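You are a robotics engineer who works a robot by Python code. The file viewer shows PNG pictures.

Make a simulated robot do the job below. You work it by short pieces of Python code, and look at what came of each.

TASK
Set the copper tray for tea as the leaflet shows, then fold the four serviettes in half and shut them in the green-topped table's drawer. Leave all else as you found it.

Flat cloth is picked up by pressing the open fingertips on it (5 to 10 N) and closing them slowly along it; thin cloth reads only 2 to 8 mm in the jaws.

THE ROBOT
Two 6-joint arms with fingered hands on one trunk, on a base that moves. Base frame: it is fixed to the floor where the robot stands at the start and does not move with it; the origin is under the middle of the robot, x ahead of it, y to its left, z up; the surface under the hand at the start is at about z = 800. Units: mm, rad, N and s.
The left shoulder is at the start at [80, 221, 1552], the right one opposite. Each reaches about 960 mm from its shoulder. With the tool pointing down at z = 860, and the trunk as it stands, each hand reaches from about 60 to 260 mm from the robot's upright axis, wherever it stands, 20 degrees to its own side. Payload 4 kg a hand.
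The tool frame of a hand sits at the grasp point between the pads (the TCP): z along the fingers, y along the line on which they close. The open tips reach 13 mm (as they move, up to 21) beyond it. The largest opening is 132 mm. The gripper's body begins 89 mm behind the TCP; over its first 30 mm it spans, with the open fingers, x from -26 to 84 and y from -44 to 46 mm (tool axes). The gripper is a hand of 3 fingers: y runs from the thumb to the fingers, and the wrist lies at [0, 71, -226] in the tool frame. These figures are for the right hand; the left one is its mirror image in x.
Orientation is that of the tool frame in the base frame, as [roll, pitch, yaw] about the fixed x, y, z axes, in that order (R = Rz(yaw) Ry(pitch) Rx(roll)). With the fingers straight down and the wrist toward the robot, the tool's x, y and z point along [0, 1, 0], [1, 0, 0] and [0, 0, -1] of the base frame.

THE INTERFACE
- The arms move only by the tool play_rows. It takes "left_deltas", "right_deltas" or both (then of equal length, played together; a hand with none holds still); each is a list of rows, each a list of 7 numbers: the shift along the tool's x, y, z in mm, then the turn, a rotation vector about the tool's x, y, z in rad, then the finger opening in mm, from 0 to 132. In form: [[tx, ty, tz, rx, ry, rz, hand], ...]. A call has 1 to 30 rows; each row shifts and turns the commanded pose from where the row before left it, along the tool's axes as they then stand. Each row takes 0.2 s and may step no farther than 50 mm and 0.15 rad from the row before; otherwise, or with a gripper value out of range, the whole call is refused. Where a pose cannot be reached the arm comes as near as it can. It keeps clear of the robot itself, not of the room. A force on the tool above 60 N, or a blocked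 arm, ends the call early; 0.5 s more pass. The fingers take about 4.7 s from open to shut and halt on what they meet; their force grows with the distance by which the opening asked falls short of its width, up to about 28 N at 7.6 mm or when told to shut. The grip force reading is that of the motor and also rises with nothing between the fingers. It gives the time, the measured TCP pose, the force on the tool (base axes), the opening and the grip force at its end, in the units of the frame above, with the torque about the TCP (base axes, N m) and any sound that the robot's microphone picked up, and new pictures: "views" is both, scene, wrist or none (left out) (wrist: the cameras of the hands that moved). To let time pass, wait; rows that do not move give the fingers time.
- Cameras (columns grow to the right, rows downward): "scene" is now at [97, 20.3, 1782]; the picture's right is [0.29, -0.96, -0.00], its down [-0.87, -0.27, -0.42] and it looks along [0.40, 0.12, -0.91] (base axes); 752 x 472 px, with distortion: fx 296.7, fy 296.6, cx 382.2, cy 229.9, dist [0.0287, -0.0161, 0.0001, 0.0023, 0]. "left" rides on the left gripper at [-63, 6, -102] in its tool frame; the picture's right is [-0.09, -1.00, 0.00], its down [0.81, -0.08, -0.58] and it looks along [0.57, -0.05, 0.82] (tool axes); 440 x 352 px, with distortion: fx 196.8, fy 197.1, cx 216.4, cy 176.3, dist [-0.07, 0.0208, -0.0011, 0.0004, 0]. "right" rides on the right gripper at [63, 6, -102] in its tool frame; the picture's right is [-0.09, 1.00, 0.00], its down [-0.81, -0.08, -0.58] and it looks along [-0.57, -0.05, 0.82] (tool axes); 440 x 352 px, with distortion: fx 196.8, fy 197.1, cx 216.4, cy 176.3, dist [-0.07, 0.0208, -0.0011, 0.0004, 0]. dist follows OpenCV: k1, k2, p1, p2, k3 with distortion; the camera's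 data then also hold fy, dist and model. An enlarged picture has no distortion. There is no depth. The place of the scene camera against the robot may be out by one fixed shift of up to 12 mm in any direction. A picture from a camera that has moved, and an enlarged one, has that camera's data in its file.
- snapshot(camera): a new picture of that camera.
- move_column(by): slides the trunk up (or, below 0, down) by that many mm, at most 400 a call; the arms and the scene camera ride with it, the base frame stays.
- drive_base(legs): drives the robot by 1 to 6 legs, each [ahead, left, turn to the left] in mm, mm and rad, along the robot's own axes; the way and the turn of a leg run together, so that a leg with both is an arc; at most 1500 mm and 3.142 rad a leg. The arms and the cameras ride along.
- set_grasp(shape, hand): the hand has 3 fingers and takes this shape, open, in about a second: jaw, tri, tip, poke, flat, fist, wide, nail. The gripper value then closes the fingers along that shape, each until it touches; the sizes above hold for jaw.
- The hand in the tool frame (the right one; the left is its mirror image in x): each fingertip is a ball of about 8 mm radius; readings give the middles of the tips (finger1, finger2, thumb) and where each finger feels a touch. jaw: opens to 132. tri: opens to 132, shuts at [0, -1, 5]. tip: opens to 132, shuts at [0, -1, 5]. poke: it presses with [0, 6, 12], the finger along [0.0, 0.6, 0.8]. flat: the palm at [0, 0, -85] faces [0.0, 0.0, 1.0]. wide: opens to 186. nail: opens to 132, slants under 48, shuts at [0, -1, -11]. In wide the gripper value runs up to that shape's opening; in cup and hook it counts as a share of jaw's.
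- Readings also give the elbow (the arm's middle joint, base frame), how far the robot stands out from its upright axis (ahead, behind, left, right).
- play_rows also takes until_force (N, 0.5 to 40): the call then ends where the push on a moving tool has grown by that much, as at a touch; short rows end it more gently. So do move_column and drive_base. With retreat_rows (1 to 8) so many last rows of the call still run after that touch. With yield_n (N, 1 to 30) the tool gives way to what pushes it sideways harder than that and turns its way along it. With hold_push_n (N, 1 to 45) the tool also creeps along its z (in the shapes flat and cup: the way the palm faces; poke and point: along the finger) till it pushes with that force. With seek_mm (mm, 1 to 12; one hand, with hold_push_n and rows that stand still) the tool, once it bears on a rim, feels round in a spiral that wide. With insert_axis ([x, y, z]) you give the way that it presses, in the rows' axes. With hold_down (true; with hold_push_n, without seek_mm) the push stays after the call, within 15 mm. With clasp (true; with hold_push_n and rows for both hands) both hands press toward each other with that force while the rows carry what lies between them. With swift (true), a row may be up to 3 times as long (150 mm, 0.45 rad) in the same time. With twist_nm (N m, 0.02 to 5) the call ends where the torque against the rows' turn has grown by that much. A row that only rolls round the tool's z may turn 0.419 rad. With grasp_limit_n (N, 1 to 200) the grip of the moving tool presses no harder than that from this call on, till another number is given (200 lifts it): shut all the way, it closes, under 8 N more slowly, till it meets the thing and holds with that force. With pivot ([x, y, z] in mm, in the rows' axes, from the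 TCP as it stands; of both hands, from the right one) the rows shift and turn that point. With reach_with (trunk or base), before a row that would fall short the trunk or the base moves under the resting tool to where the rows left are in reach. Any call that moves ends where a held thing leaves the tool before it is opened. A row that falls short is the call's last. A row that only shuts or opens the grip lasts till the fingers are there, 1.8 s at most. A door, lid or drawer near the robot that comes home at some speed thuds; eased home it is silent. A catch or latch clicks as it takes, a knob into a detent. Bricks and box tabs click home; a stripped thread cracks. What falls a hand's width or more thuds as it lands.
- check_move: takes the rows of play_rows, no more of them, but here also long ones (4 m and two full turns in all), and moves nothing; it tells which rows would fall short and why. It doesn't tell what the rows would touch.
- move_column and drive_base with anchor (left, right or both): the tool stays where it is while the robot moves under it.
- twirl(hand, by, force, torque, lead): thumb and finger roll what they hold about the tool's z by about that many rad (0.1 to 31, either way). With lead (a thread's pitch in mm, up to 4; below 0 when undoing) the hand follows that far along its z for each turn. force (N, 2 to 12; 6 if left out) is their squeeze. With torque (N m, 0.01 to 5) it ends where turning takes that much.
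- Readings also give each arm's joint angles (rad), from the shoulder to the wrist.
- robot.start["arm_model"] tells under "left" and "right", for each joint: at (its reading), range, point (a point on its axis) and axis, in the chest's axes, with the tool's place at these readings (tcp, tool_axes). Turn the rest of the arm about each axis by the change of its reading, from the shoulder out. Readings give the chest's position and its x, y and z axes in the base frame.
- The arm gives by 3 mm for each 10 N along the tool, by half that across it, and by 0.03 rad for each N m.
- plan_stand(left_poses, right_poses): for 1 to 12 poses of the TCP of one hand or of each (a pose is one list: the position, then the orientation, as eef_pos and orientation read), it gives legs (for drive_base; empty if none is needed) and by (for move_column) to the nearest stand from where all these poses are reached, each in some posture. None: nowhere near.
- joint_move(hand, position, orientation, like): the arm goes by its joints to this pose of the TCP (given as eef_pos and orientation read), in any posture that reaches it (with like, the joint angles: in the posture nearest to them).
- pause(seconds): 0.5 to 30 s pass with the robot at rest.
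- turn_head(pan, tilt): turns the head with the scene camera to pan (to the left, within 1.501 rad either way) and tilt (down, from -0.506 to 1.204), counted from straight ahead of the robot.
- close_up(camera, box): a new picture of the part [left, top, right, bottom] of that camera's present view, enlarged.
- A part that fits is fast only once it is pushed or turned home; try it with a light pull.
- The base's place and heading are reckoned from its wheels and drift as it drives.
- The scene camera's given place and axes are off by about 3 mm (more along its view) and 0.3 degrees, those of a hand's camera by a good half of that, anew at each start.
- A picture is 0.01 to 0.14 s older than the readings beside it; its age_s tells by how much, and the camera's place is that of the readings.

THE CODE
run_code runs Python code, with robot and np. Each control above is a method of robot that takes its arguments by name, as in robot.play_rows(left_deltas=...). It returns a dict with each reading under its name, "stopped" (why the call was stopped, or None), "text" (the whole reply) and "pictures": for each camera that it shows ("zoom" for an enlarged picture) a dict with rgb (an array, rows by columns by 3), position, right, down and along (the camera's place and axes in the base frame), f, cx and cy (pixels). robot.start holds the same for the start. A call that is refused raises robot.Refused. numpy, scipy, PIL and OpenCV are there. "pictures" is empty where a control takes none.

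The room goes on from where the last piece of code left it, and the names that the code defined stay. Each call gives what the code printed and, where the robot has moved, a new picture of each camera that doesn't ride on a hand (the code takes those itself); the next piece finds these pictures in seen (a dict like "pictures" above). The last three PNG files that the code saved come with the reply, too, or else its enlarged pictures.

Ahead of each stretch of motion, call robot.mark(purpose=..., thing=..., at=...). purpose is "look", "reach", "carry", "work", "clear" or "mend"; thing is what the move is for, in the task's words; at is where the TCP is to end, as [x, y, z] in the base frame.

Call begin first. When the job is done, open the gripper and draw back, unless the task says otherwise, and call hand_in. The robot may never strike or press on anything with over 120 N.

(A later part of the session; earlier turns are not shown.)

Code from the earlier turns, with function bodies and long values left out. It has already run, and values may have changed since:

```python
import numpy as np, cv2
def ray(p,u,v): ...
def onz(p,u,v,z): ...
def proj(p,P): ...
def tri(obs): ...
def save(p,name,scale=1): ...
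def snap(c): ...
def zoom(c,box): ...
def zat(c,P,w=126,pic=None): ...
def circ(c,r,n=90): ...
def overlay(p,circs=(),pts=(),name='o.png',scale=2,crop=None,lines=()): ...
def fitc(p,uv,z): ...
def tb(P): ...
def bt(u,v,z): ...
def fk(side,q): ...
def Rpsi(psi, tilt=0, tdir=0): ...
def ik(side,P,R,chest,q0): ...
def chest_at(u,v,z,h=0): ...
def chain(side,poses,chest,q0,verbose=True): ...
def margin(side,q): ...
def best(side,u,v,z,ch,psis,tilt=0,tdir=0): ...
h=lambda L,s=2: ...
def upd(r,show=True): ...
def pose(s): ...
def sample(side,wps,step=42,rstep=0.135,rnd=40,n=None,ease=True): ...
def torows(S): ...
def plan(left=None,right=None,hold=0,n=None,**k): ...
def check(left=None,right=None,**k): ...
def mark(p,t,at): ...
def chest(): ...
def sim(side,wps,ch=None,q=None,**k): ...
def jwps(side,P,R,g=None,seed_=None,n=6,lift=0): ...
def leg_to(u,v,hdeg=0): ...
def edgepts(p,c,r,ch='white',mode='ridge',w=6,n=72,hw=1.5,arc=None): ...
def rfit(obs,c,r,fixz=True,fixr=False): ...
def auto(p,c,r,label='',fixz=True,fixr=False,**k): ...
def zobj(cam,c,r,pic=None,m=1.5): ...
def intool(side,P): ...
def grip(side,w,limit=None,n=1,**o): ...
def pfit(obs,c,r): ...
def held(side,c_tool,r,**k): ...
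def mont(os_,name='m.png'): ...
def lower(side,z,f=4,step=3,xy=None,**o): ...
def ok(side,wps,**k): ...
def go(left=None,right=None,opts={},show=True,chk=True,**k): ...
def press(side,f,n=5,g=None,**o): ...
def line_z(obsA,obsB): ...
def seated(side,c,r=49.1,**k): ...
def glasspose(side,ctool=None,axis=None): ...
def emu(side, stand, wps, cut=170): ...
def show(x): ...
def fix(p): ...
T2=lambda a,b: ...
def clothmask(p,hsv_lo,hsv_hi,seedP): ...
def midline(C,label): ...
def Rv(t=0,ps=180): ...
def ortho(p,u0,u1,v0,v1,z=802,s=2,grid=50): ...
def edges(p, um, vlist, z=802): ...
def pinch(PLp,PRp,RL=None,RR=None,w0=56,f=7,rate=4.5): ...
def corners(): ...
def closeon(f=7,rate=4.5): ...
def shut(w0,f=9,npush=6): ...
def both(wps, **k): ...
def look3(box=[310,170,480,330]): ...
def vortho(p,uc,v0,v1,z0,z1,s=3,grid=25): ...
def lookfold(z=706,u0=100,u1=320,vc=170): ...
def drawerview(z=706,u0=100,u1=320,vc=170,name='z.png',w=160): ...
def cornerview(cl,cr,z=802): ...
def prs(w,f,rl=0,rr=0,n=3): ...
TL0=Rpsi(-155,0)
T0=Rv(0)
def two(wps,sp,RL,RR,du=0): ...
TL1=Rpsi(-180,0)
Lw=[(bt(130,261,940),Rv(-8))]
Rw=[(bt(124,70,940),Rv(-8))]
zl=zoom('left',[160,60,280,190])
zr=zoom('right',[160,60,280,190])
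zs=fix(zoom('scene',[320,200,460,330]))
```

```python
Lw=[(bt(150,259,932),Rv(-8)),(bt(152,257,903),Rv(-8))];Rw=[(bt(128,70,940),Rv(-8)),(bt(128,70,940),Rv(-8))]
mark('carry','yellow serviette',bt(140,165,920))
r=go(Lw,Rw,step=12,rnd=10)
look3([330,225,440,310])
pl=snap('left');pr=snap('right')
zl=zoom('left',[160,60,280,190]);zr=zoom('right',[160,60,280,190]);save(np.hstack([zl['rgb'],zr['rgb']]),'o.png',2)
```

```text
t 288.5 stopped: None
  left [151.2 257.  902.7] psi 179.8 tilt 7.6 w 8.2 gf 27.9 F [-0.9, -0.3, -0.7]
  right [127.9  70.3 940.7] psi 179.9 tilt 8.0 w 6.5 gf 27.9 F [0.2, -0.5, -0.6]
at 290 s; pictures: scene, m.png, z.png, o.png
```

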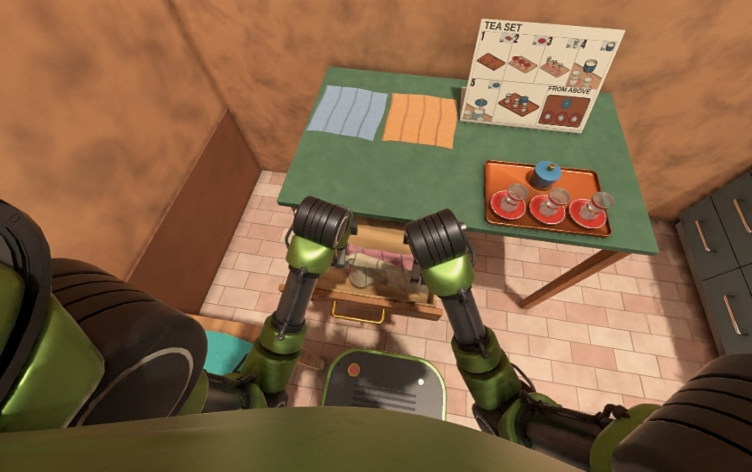

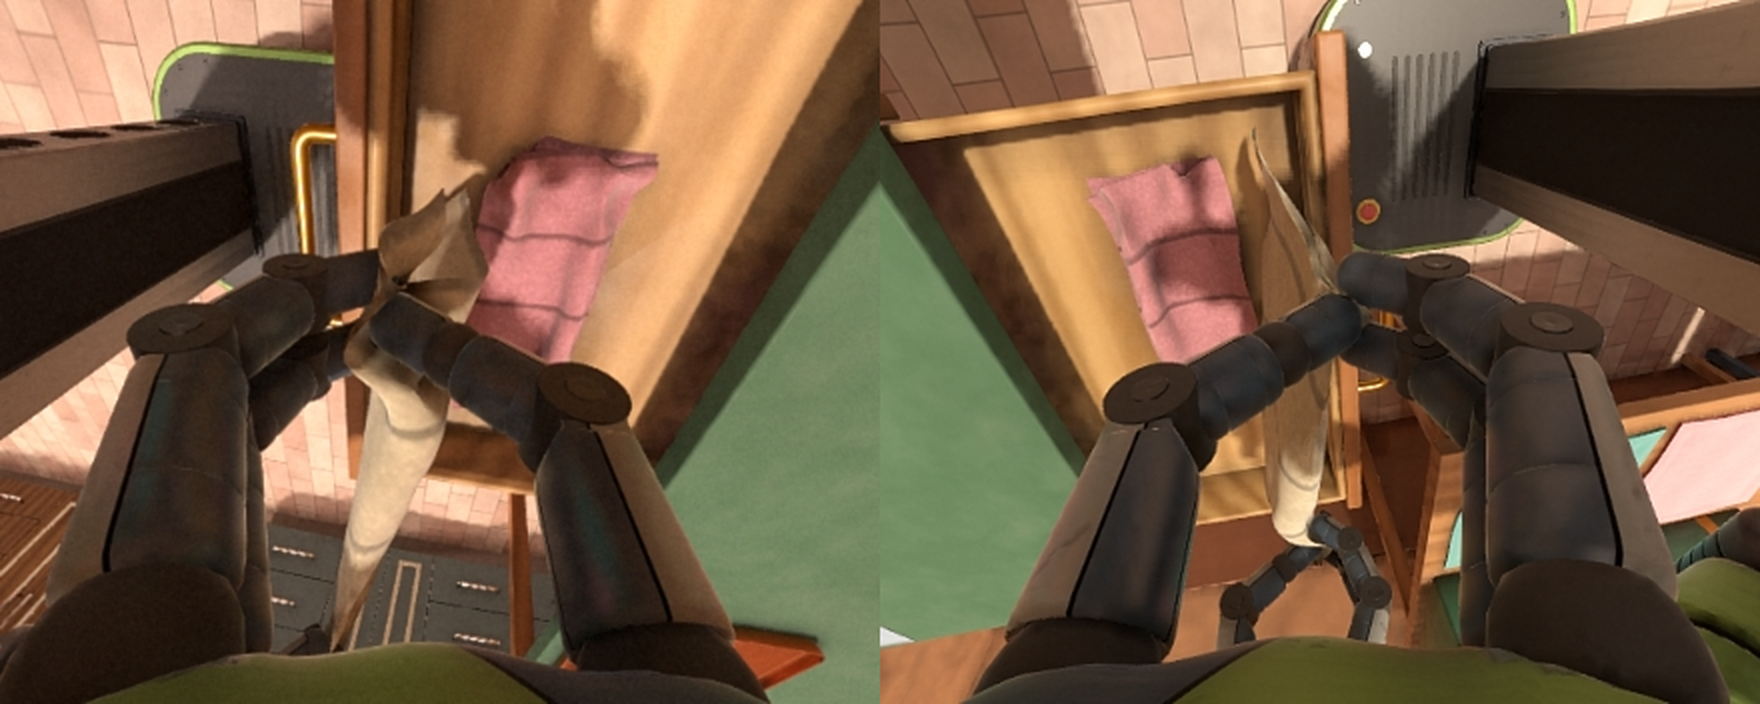

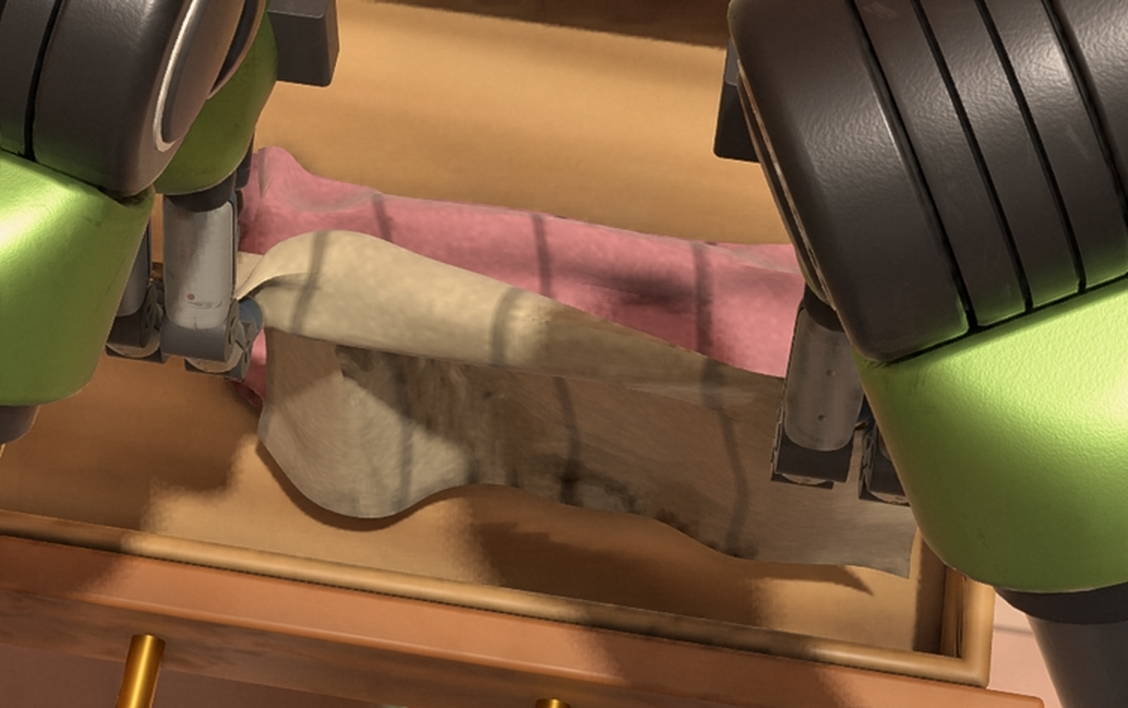

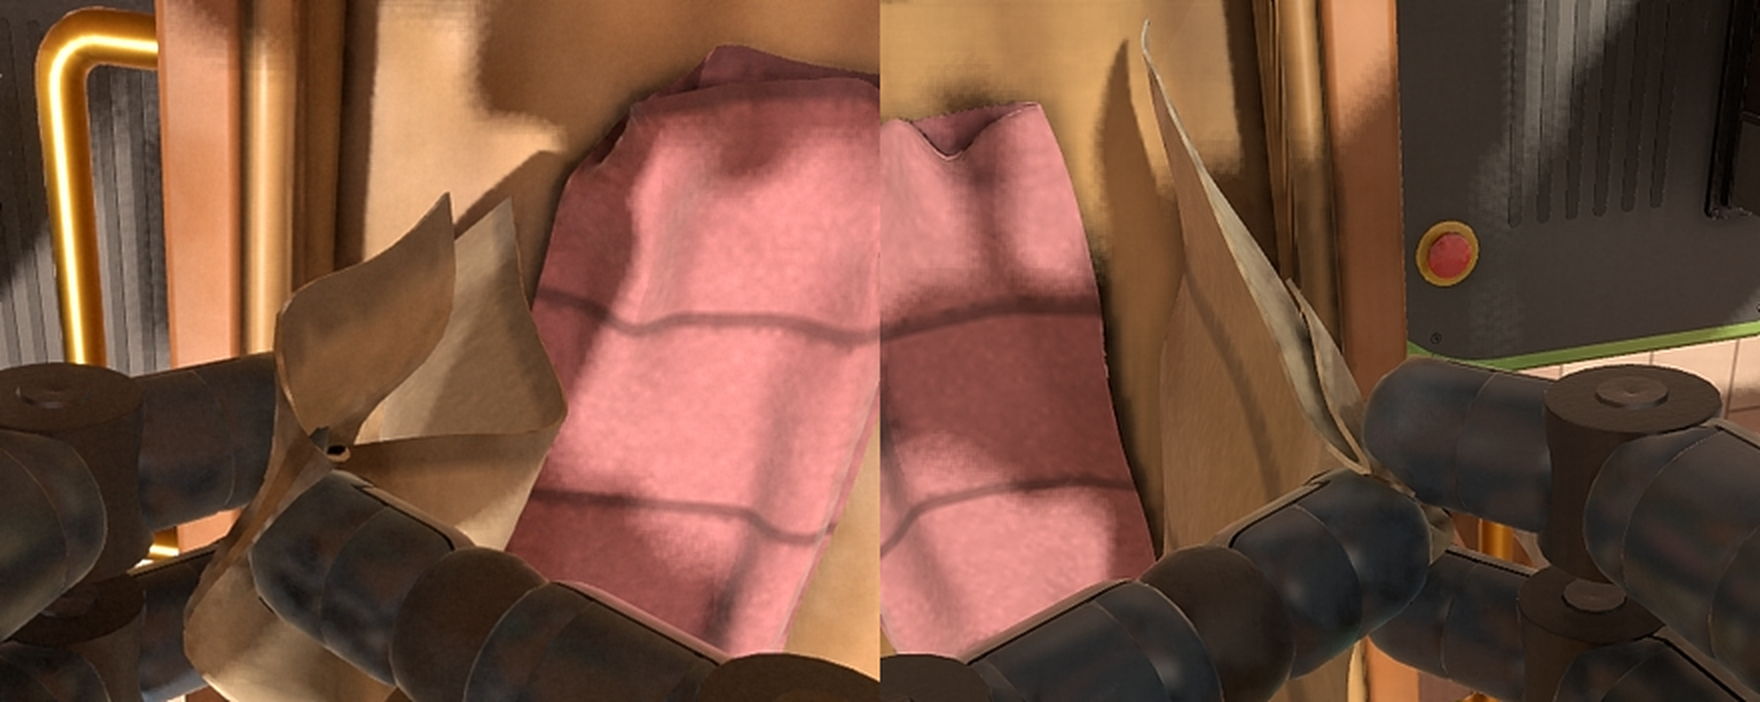

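```python
Lw=[(bt(164,258,880),Rv(-6)),(bt(225,259,830),Rv(3)),(bt(278,259,782),Rv(12))]
Rw=[(bt(141,72,918),Rv(-6)),(bt(208,73,868),Rv(3)),(bt(270,73,819),Rv(12))]
sim('left',Lw);sim('right',Rw)
mark('work','yellow serviette',bt(274,166,800))
r=go(Lw,Rw,step=15,rnd=20)
def looklay(z=708,u0=90,u1=320,vc=165):
    pl=snap('left');pr=snap('right')
    save(np.hstack([pl['rgb'],pr['rgb']]),'m.png',2)
    a=ortho(pl,u0,u1,vc-10,vc+160,z,s=3,grid=25)[0];b=ortho(pr,u0,u1,vc-160,vc+10,z,s=3,grid=25)[0]
    save(np.hstack([a,b]),'o.png',1)
    drawerview(z,u0,u1,vc)
looklay(705)
```

```text
left worst err 0.0 min margin 0.09 [-0.22 -0.19  1.91 -0.24 -0.84 -2.84] elbow [-174.  335.  975.] wrist [162. 259. 988.]
right worst err 0.0 min margin 0.25 [-0.57 -0.07  1.9  -0.5  -1.06 -2.51] elbow [-133. -109.  974.] wrist [ 154.   73. 1025.]
t 293.4 stopped: None
  left [277. 260. 781.] psi -180.0 tilt 11.7 w 8.2 gf 27.8 F [-0.8, 0.7, 0.0]
  right [269.6  73.6 818.9] psi -180.0 tilt 12.1 w 6.5 gf 28.3 F [0.2, -0.7, -0.6]
at 295 s; pictures: scene, m.png, o.png, z.png
```

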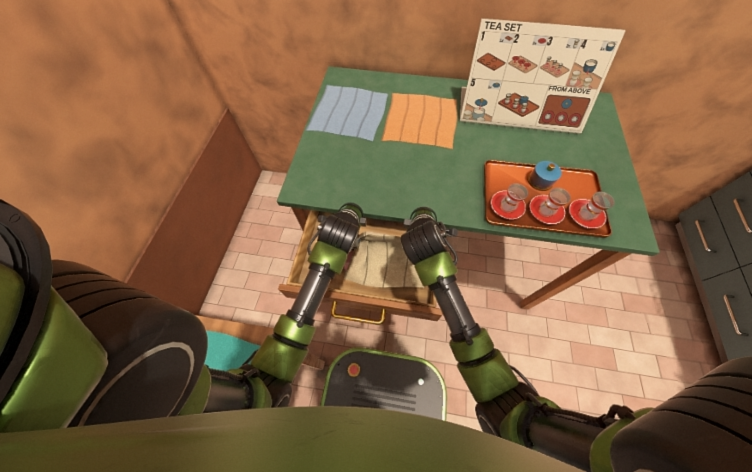

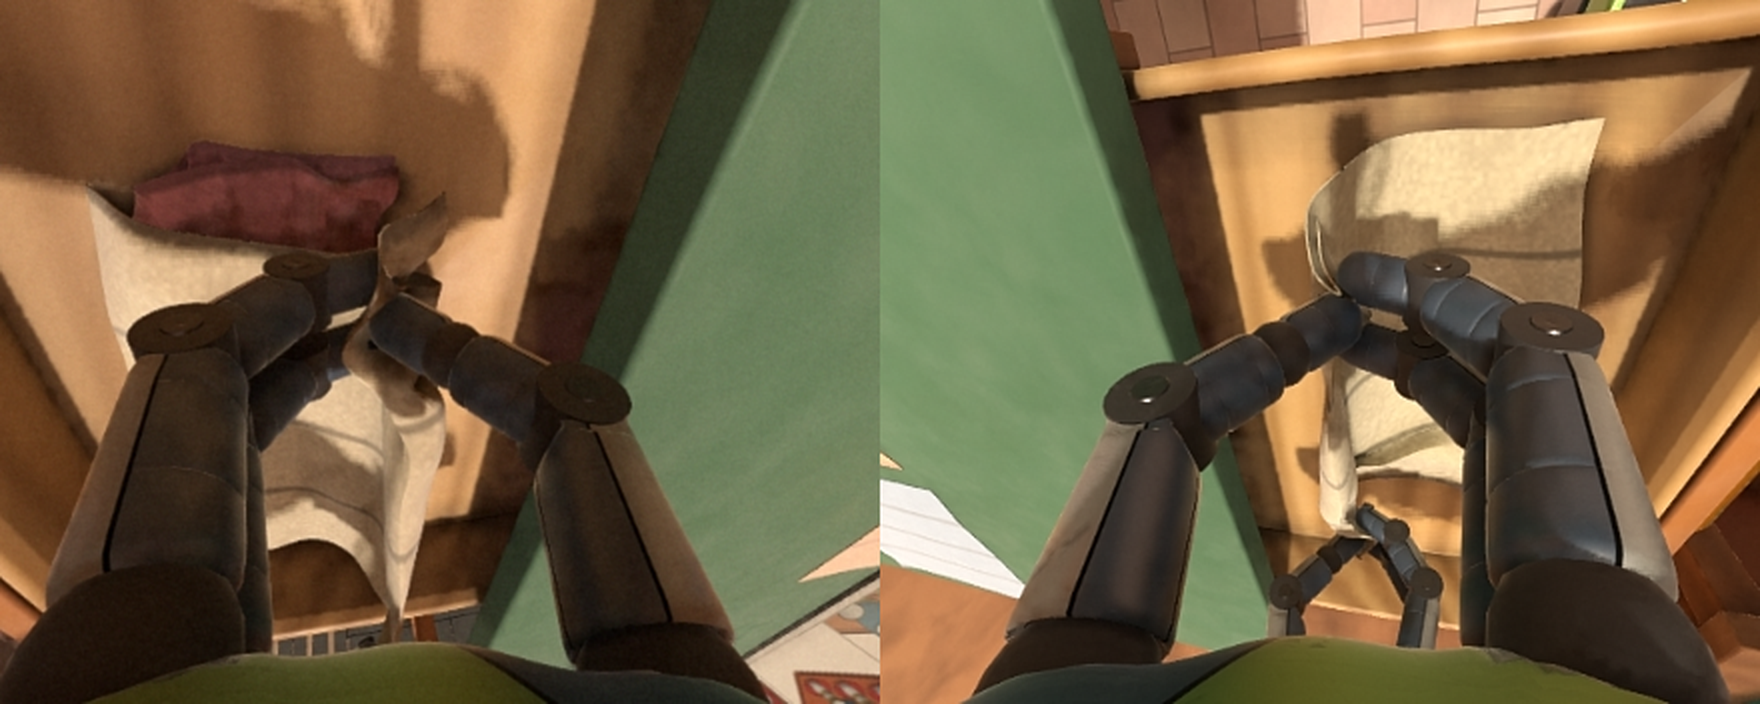

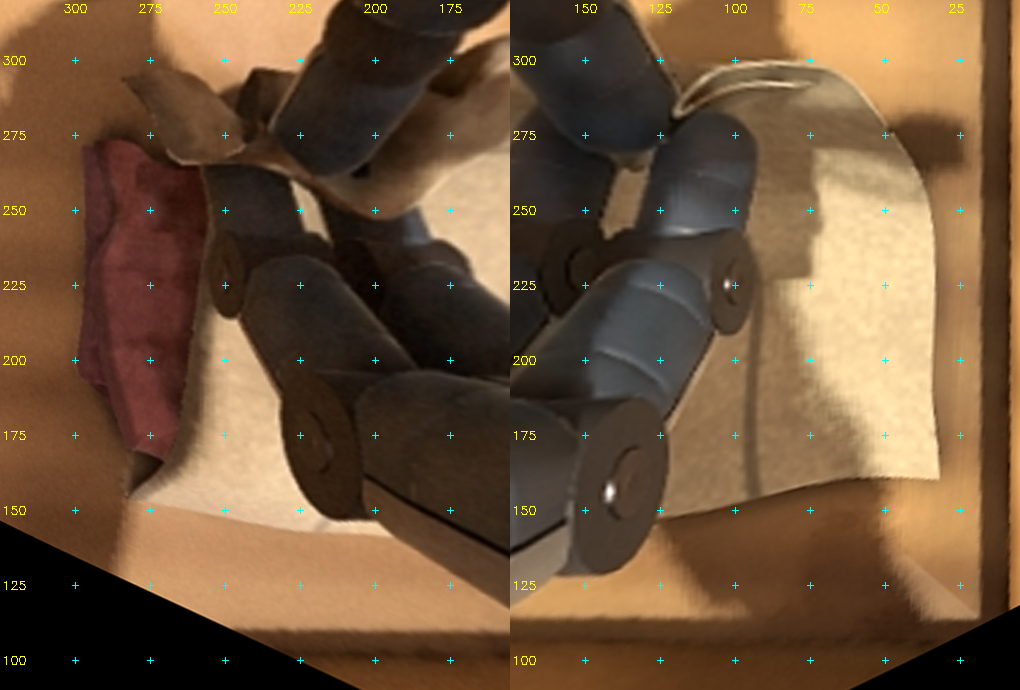

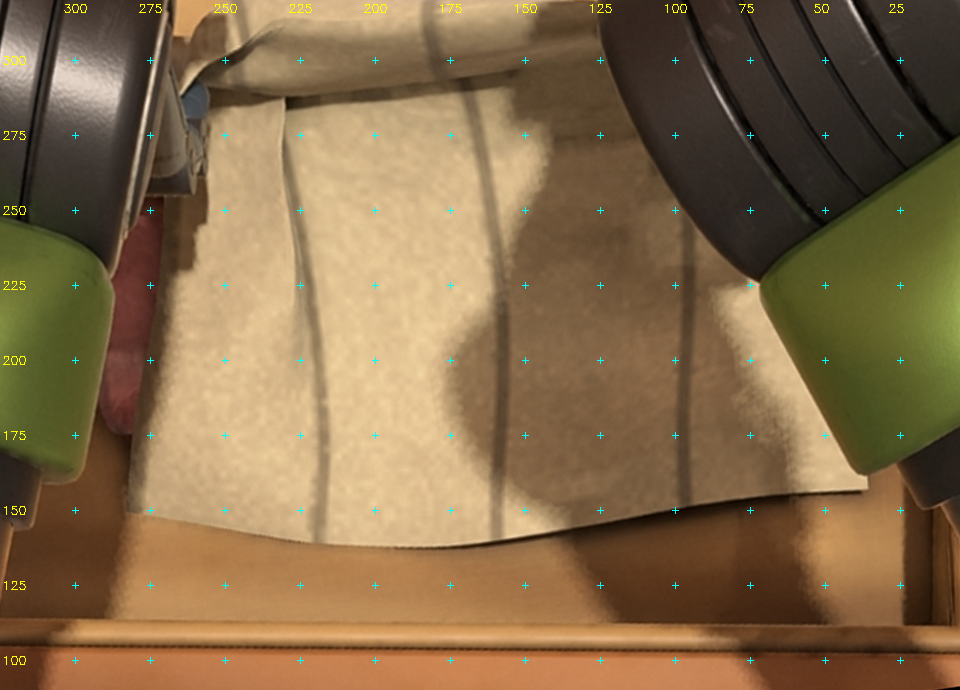

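```python
Lw=[(bt(277,259,768),Rpsi(-178,11,0)),(bt(258,257,757),Rpsi(-170,7,0)),(bt(232,255,749),Rpsi(-160,2,0)),(bt(222,253,742),TL0),(bt(226,254,730),TL0)]
Rw=[(bt(270,71,803),Rv(11)),(bt(242,66,785),Rv(7)),(bt(217,62,763),Rv(2)),(bt(208,61,748),T0),(bt(213,61,729),T0)]
sim('left',Lw);sim('right',Rw)
mark('work','yellow serviette',bt(220,158,730))
r=go(Lw,Rw,step=12,rnd=10,rstep=0.1)
lookfold(712,90,320,165)
```

```text
left worst err 0.0 min margin 0.25 [-0.33 -0.17  1.79 -0.51 -1.14 -2.28] elbow [-163.  335.  974.] wrist [162. 224. 956.]
right worst err 0.0 min margin 0.50 [-0.56 -0.13  1.75 -0.4  -1.04 -2.49] elbow [-150. -120.  974.] wrist [142.  61. 955.]
t 297.9 stopped: None
  left [226.1 254.4 730.1] psi -155.0 tilt 0.4 w 8.2 gf 28.2 F [-0.8, 0.0, 0.3]
  right [213.1  60.7 728.8] psi 179.9 tilt 0.3 w 6.5 gf 28.1 F [-0.3, 0.6, 0.3]
at 300 s; pictures: scene, m.png, o.png, z.png
```

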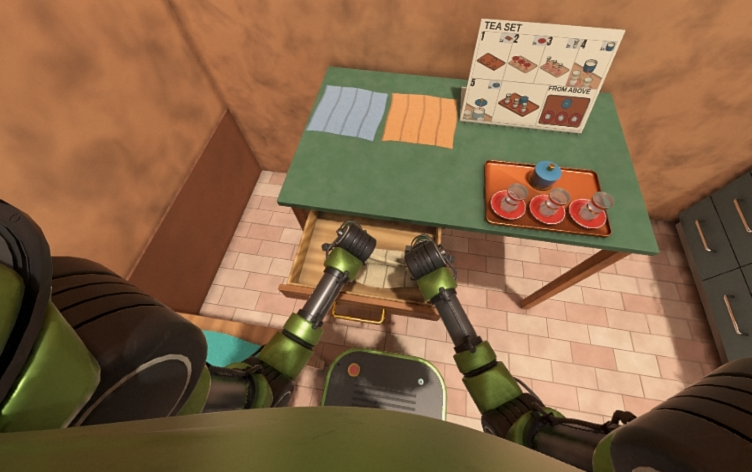

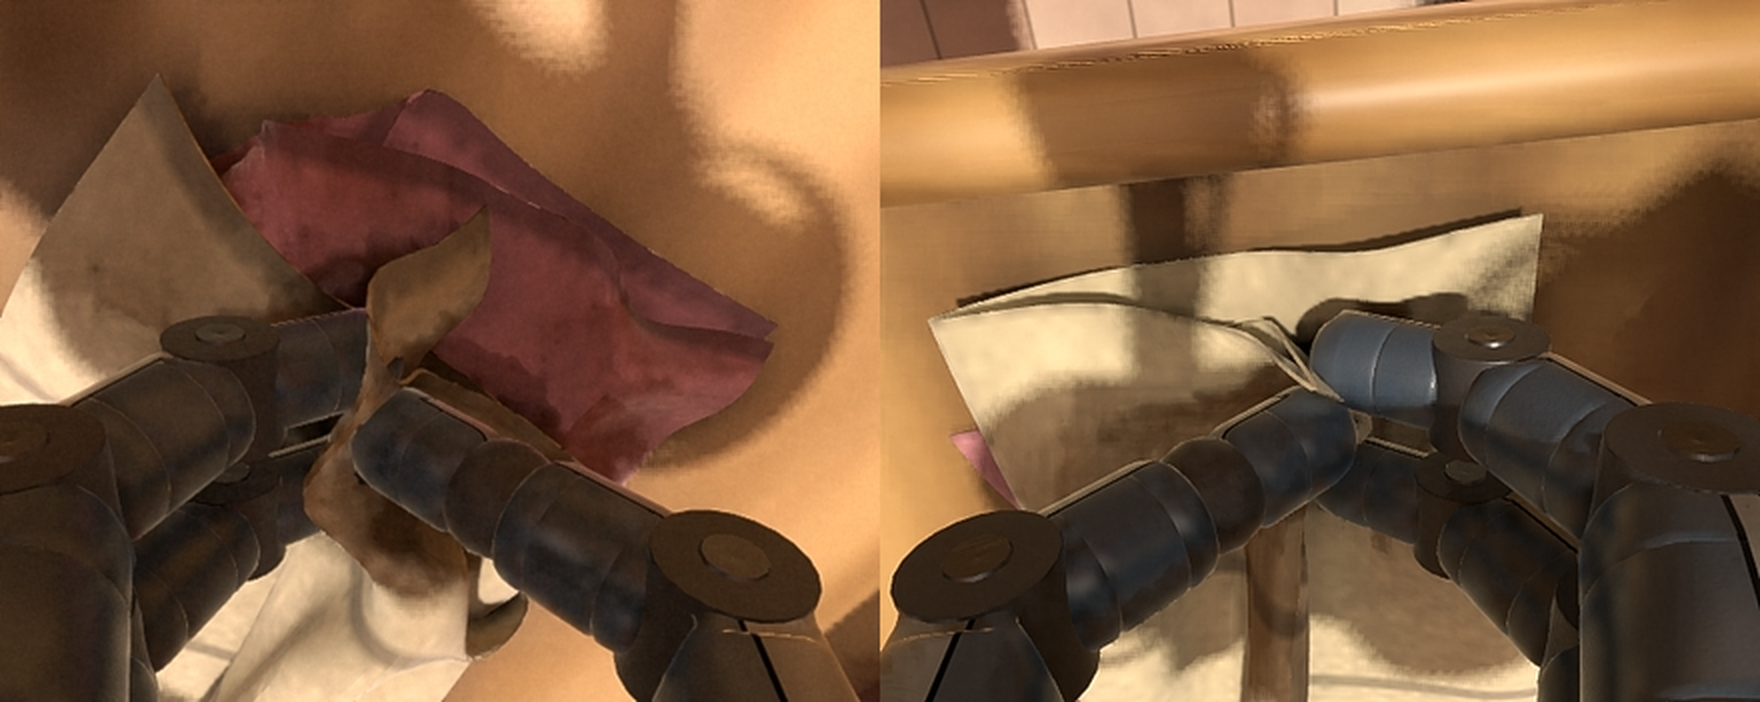

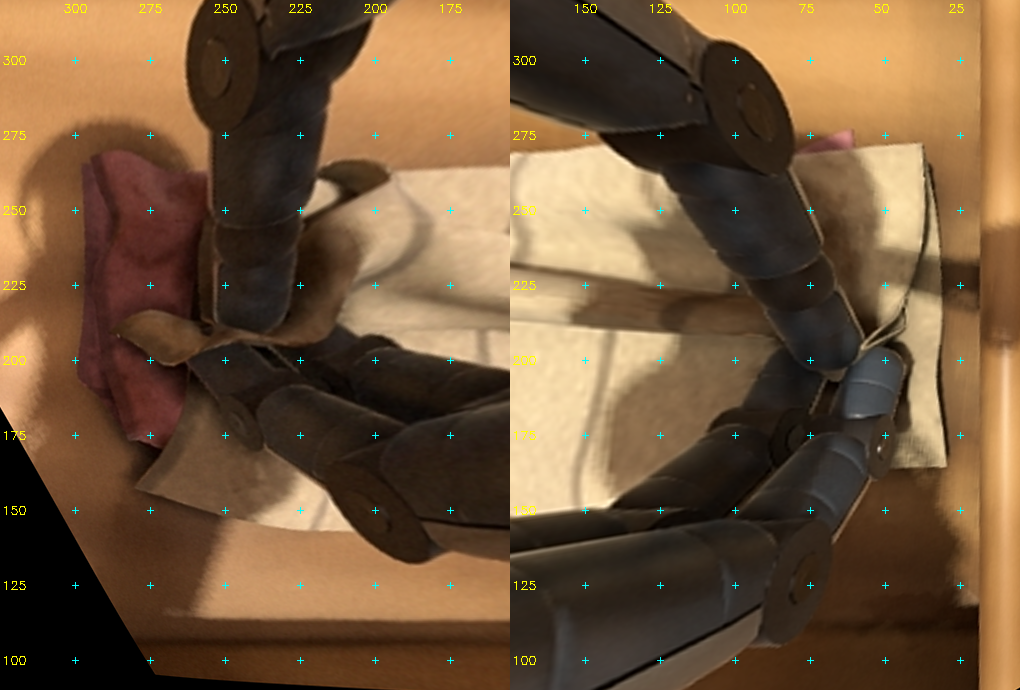

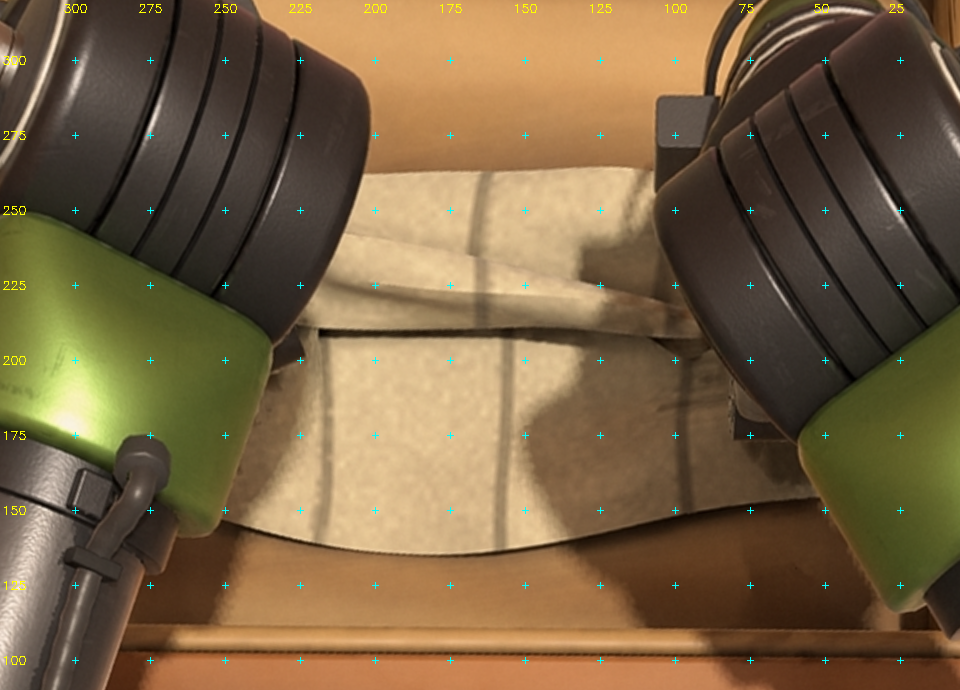

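```python
save(np.hstack([zoom('left',[165,85,265,175])['rgb'],zoom('right',[180,115,260,185])['rgb']]),'m.png',2)
save(np.hstack([zoom('left',[100,190,260,320])['rgb'],zoom('right',[170,190,290,320])['rgb']]),'o.png',2)
save(zoom('scene',[355,245,415,293]),'z.png',1.5)
```

```text
at 302 s; pictures: m.png, o.png, z.png
```

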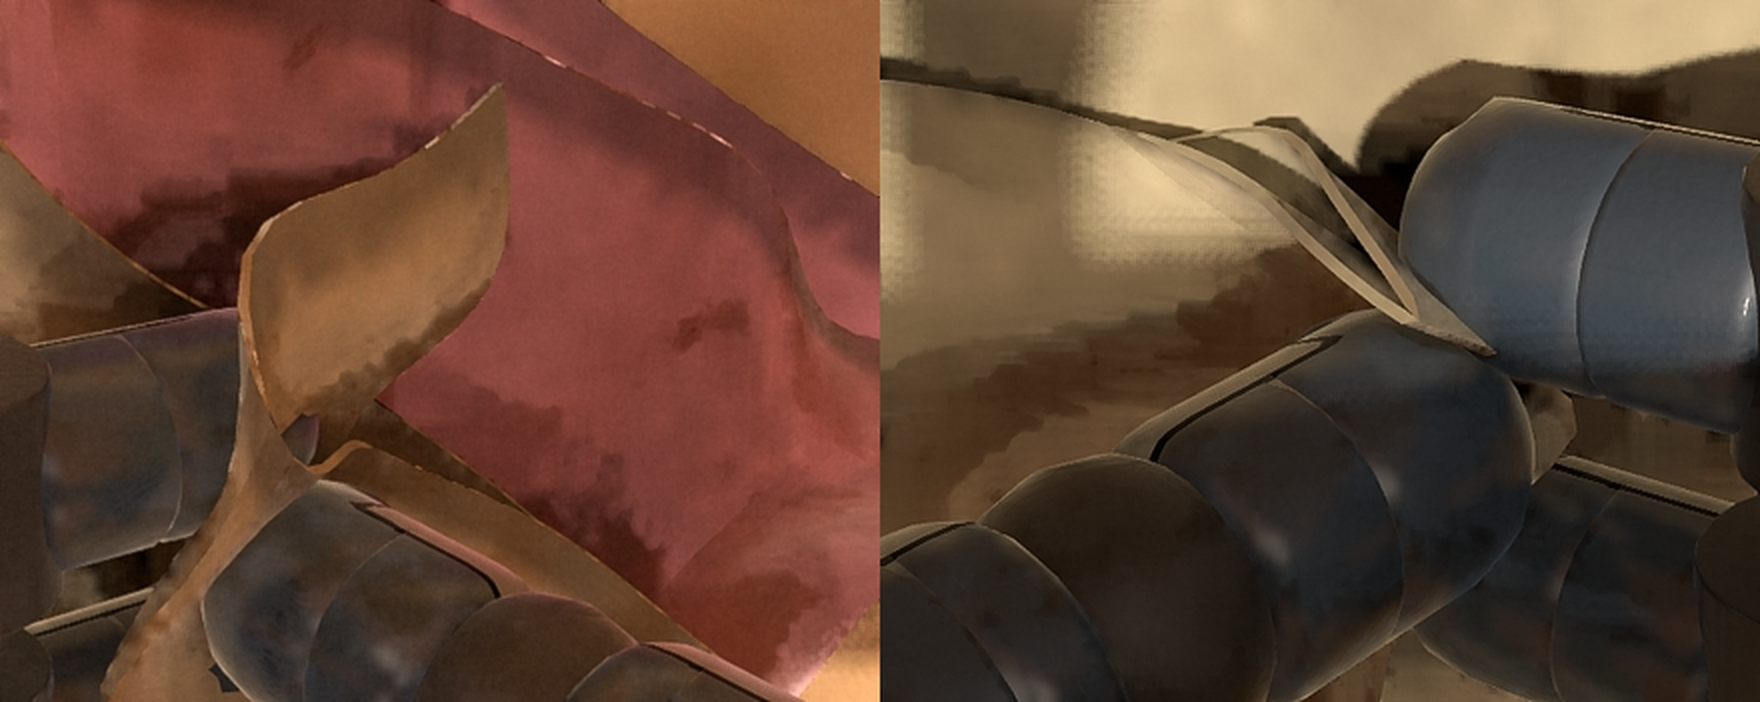

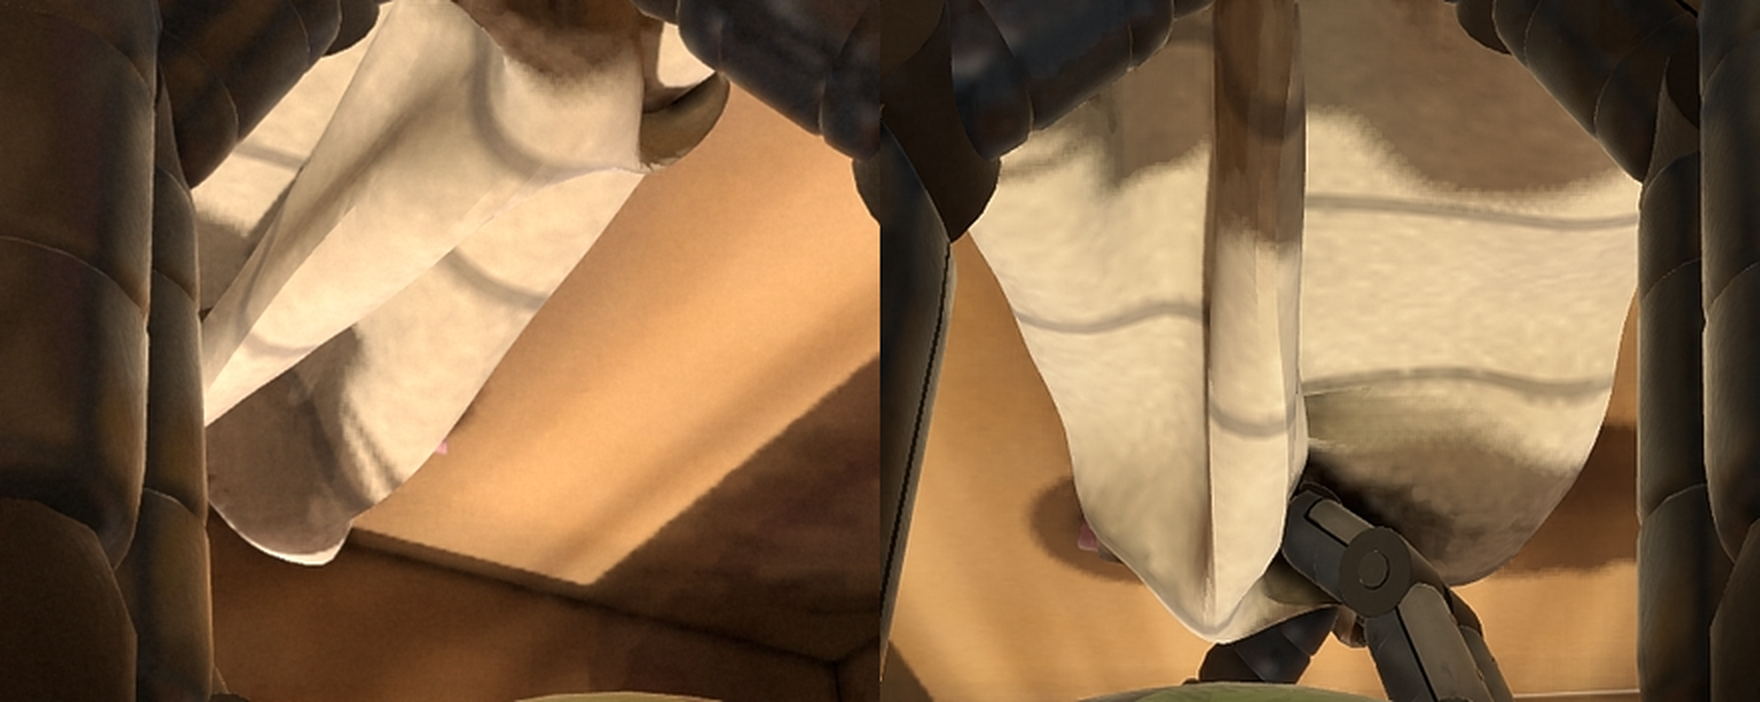

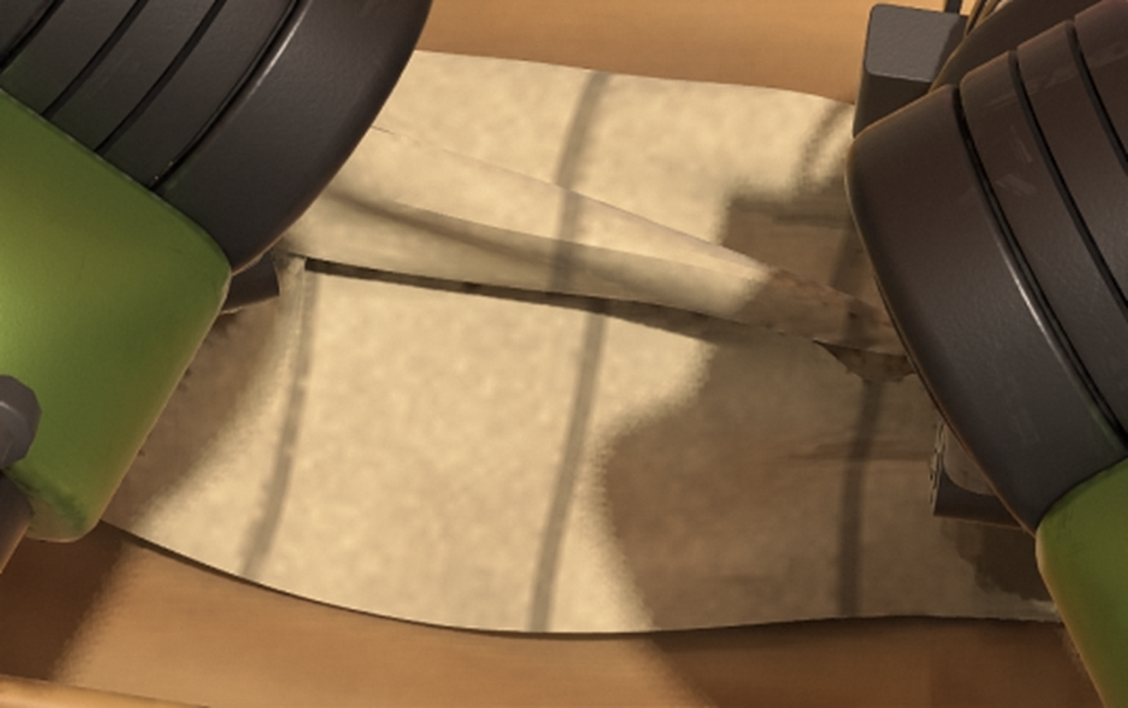

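```python
Lw=[(bt(222,254,757),Rpsi(-155,-8,0)),(bt(200,252,768),Rpsi(-155,-22,0)),(bt(184,250,762),Rpsi(-155,-32,0))]
Rw=[(bt(210,61,757),Rv(-8)),(bt(192,60,768),Rv(-22)),(bt(178,59,760),Rv(-32))]
sim('left',Lw);sim('right',Rw)
mark('mend','yellow serviette',bt(181,155,761))
r=go(Lw,Rw,step=12,rnd=10,rstep=0.09)
def lookflap():
    save(np.hstack([zoom('left',[120,50,320,210])['rgb'],zoom('right',[120,50,320,210])['rgb']]),'m.png',2)
    save(np.hstack([zoom('left',[110,170,310,330])['rgb'],zoom('right',[130,170,330,330])['rgb']]),'o.png',2)
    drawerview(712,90,320,165)
lookflap()
```

```text
left worst err 0.0 min margin 0.32 [-0.27  0.06  1.65 -0.29 -1.69 -2.55] elbow [-83. 311. 979.] wrist [249. 220. 987.]
right worst err 0.0 min margin 0.29 [-0.43  0.09  1.61 -0.06 -1.58 -2.72] elbow [-75. -84. 981.] wrist [238.  59. 989.]
t 304.0 stopped: None
  left [184.1 250.1 762.6] psi -151.3 tilt 32.4 w 8.2 gf 28.2 F [0.2, 0.1, -0.8]
  right [178.1  59.1 760.1] psi 180.0 tilt 31.7 w 4.4 gf 28.3 F [-0.9, -1.5, 0.1]
at 304 s; pictures: scene, m.png, o.png, z.png
```

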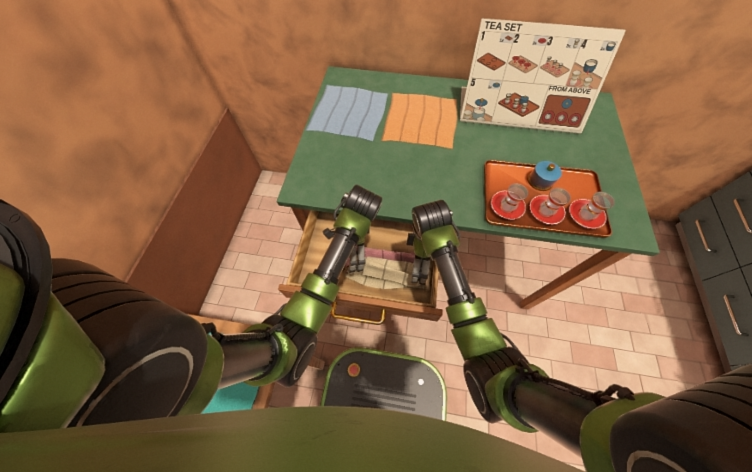

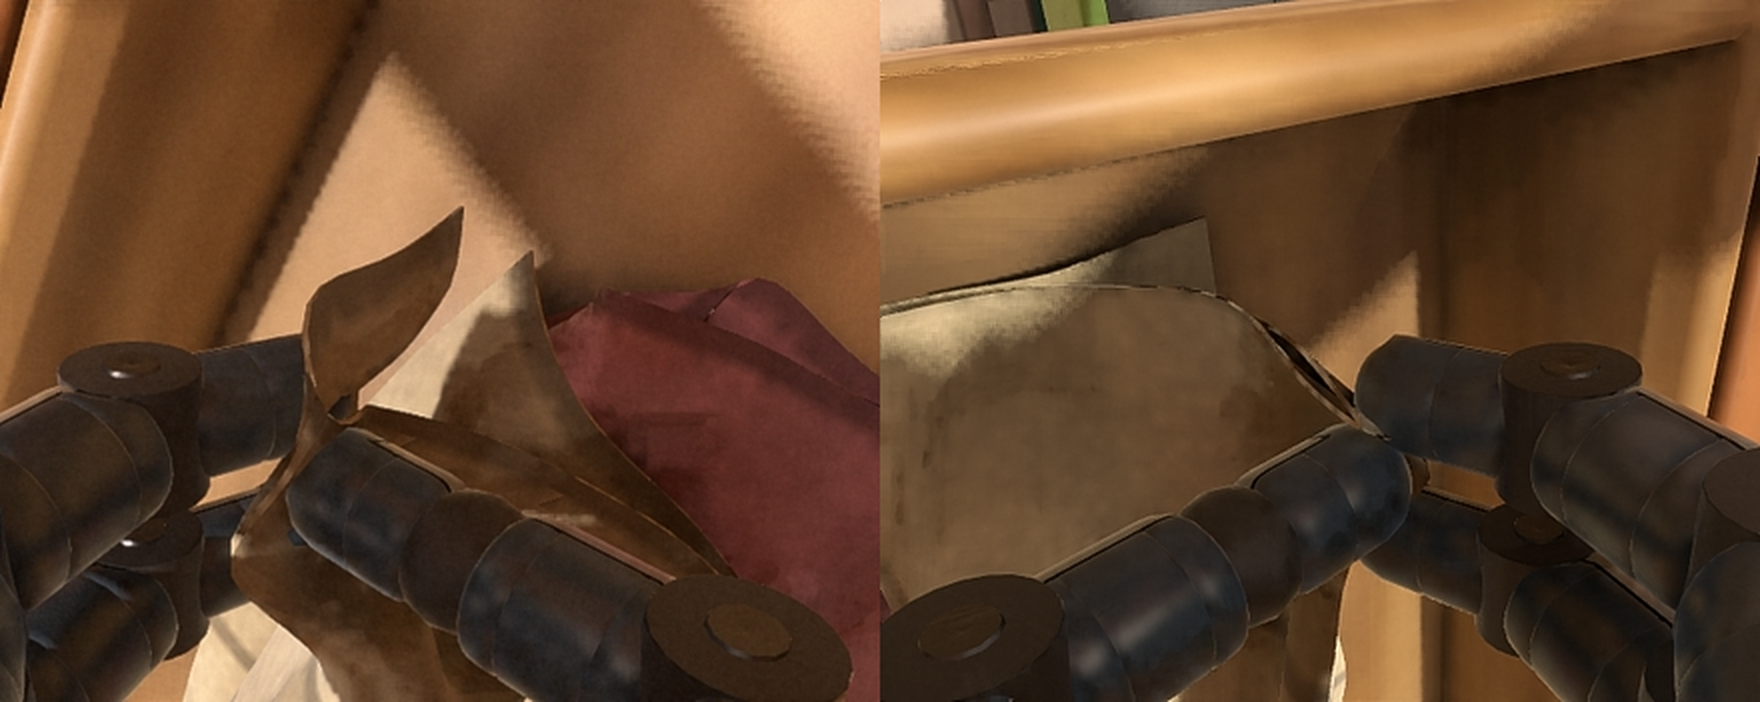

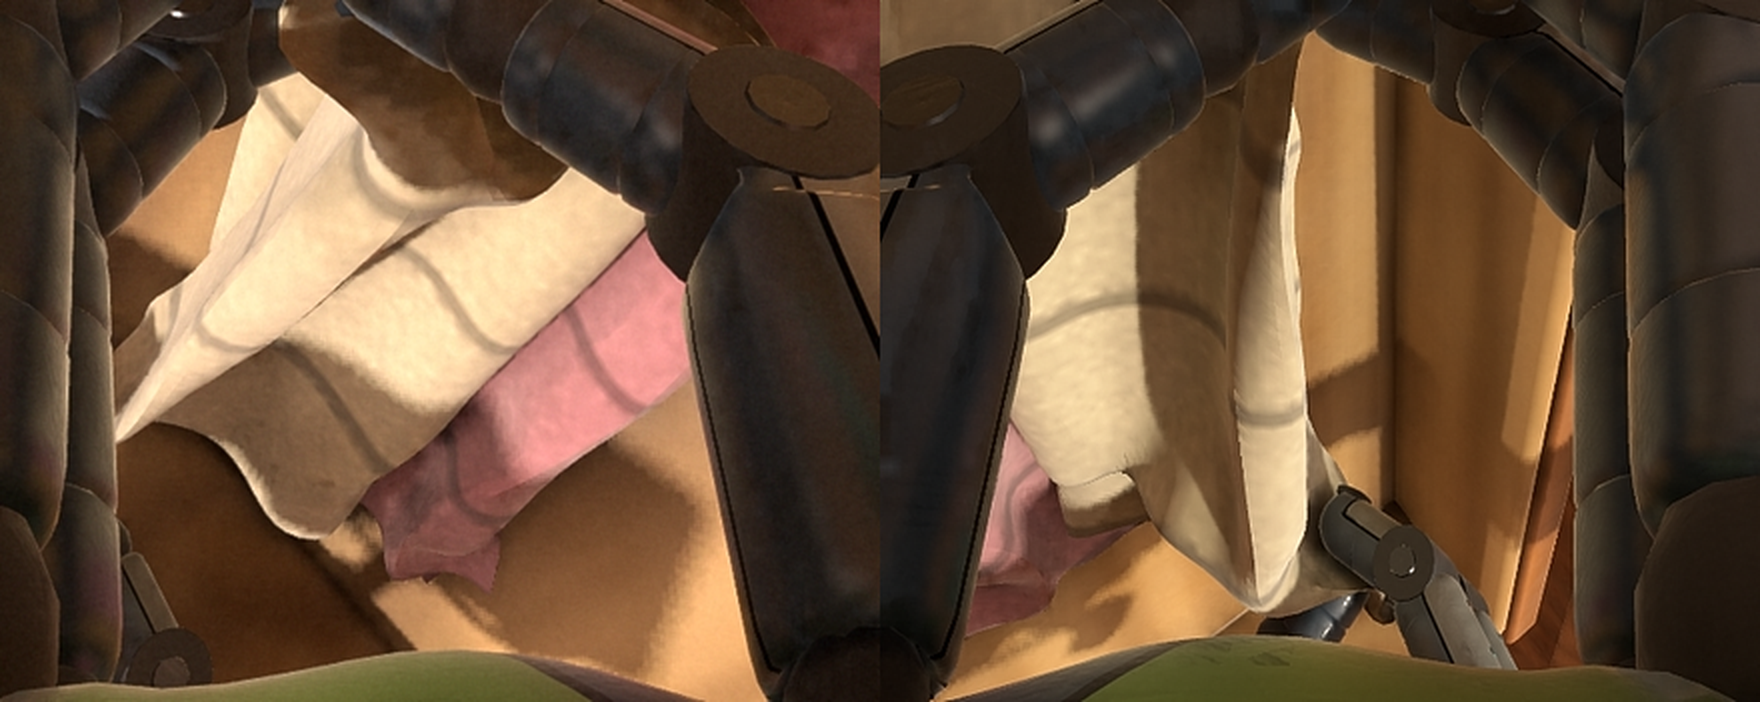

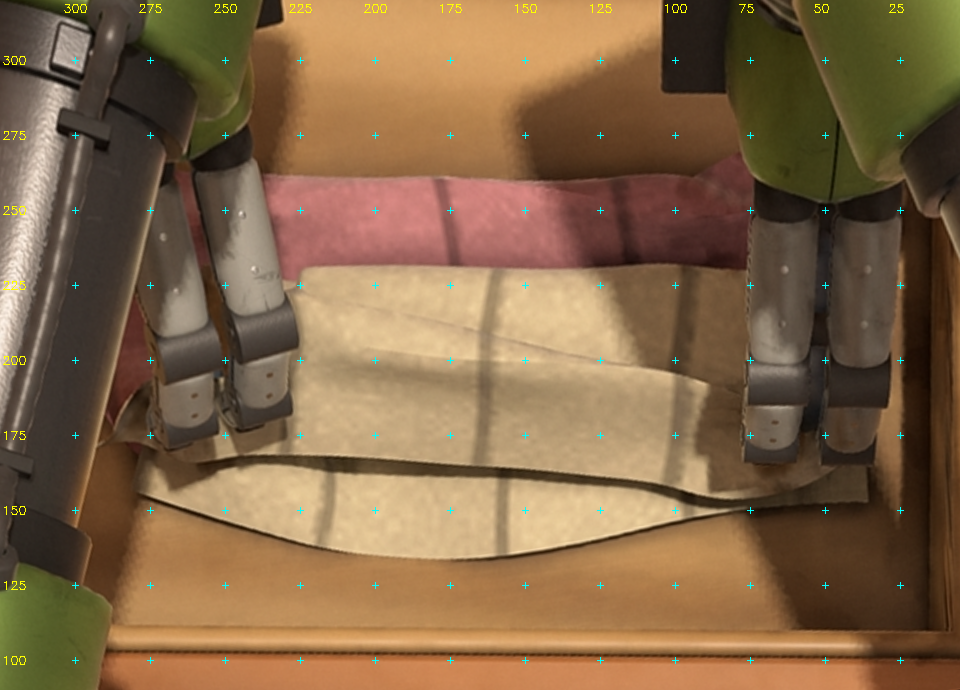

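```python
Lw=[(bt(179,248,749),Rpsi(-155,-32,0)),(bt(190,248,740),Rpsi(-155,-28,0)),(bt(200,248,732),Rpsi(-155,-22,0))]
Rw=[(bt(172,58,744),Rv(-32)),(bt(186,58,735),Rv(-28)),(bt(200,58,728),Rv(-22))]
mark('work','yellow serviette',bt(200,153,730))
r=go(Lw,Rw,step=7,rnd=6,rstep=0.06)
lookflap()
```

```text
t 306.3 stopped: None
  left [200.  248.3 731.1] psi -153.4 tilt 21.8 w 8.2 gf 27.8 F [-0.9, 0.5, -0.2]
  right [199.8  58.  727.4] psi -179.8 tilt 22.1 w 4.4 gf 28.5 F [-0.7, -1.2, 0.0]
at 307 s; pictures: scene, m.png, o.png, z.png
```

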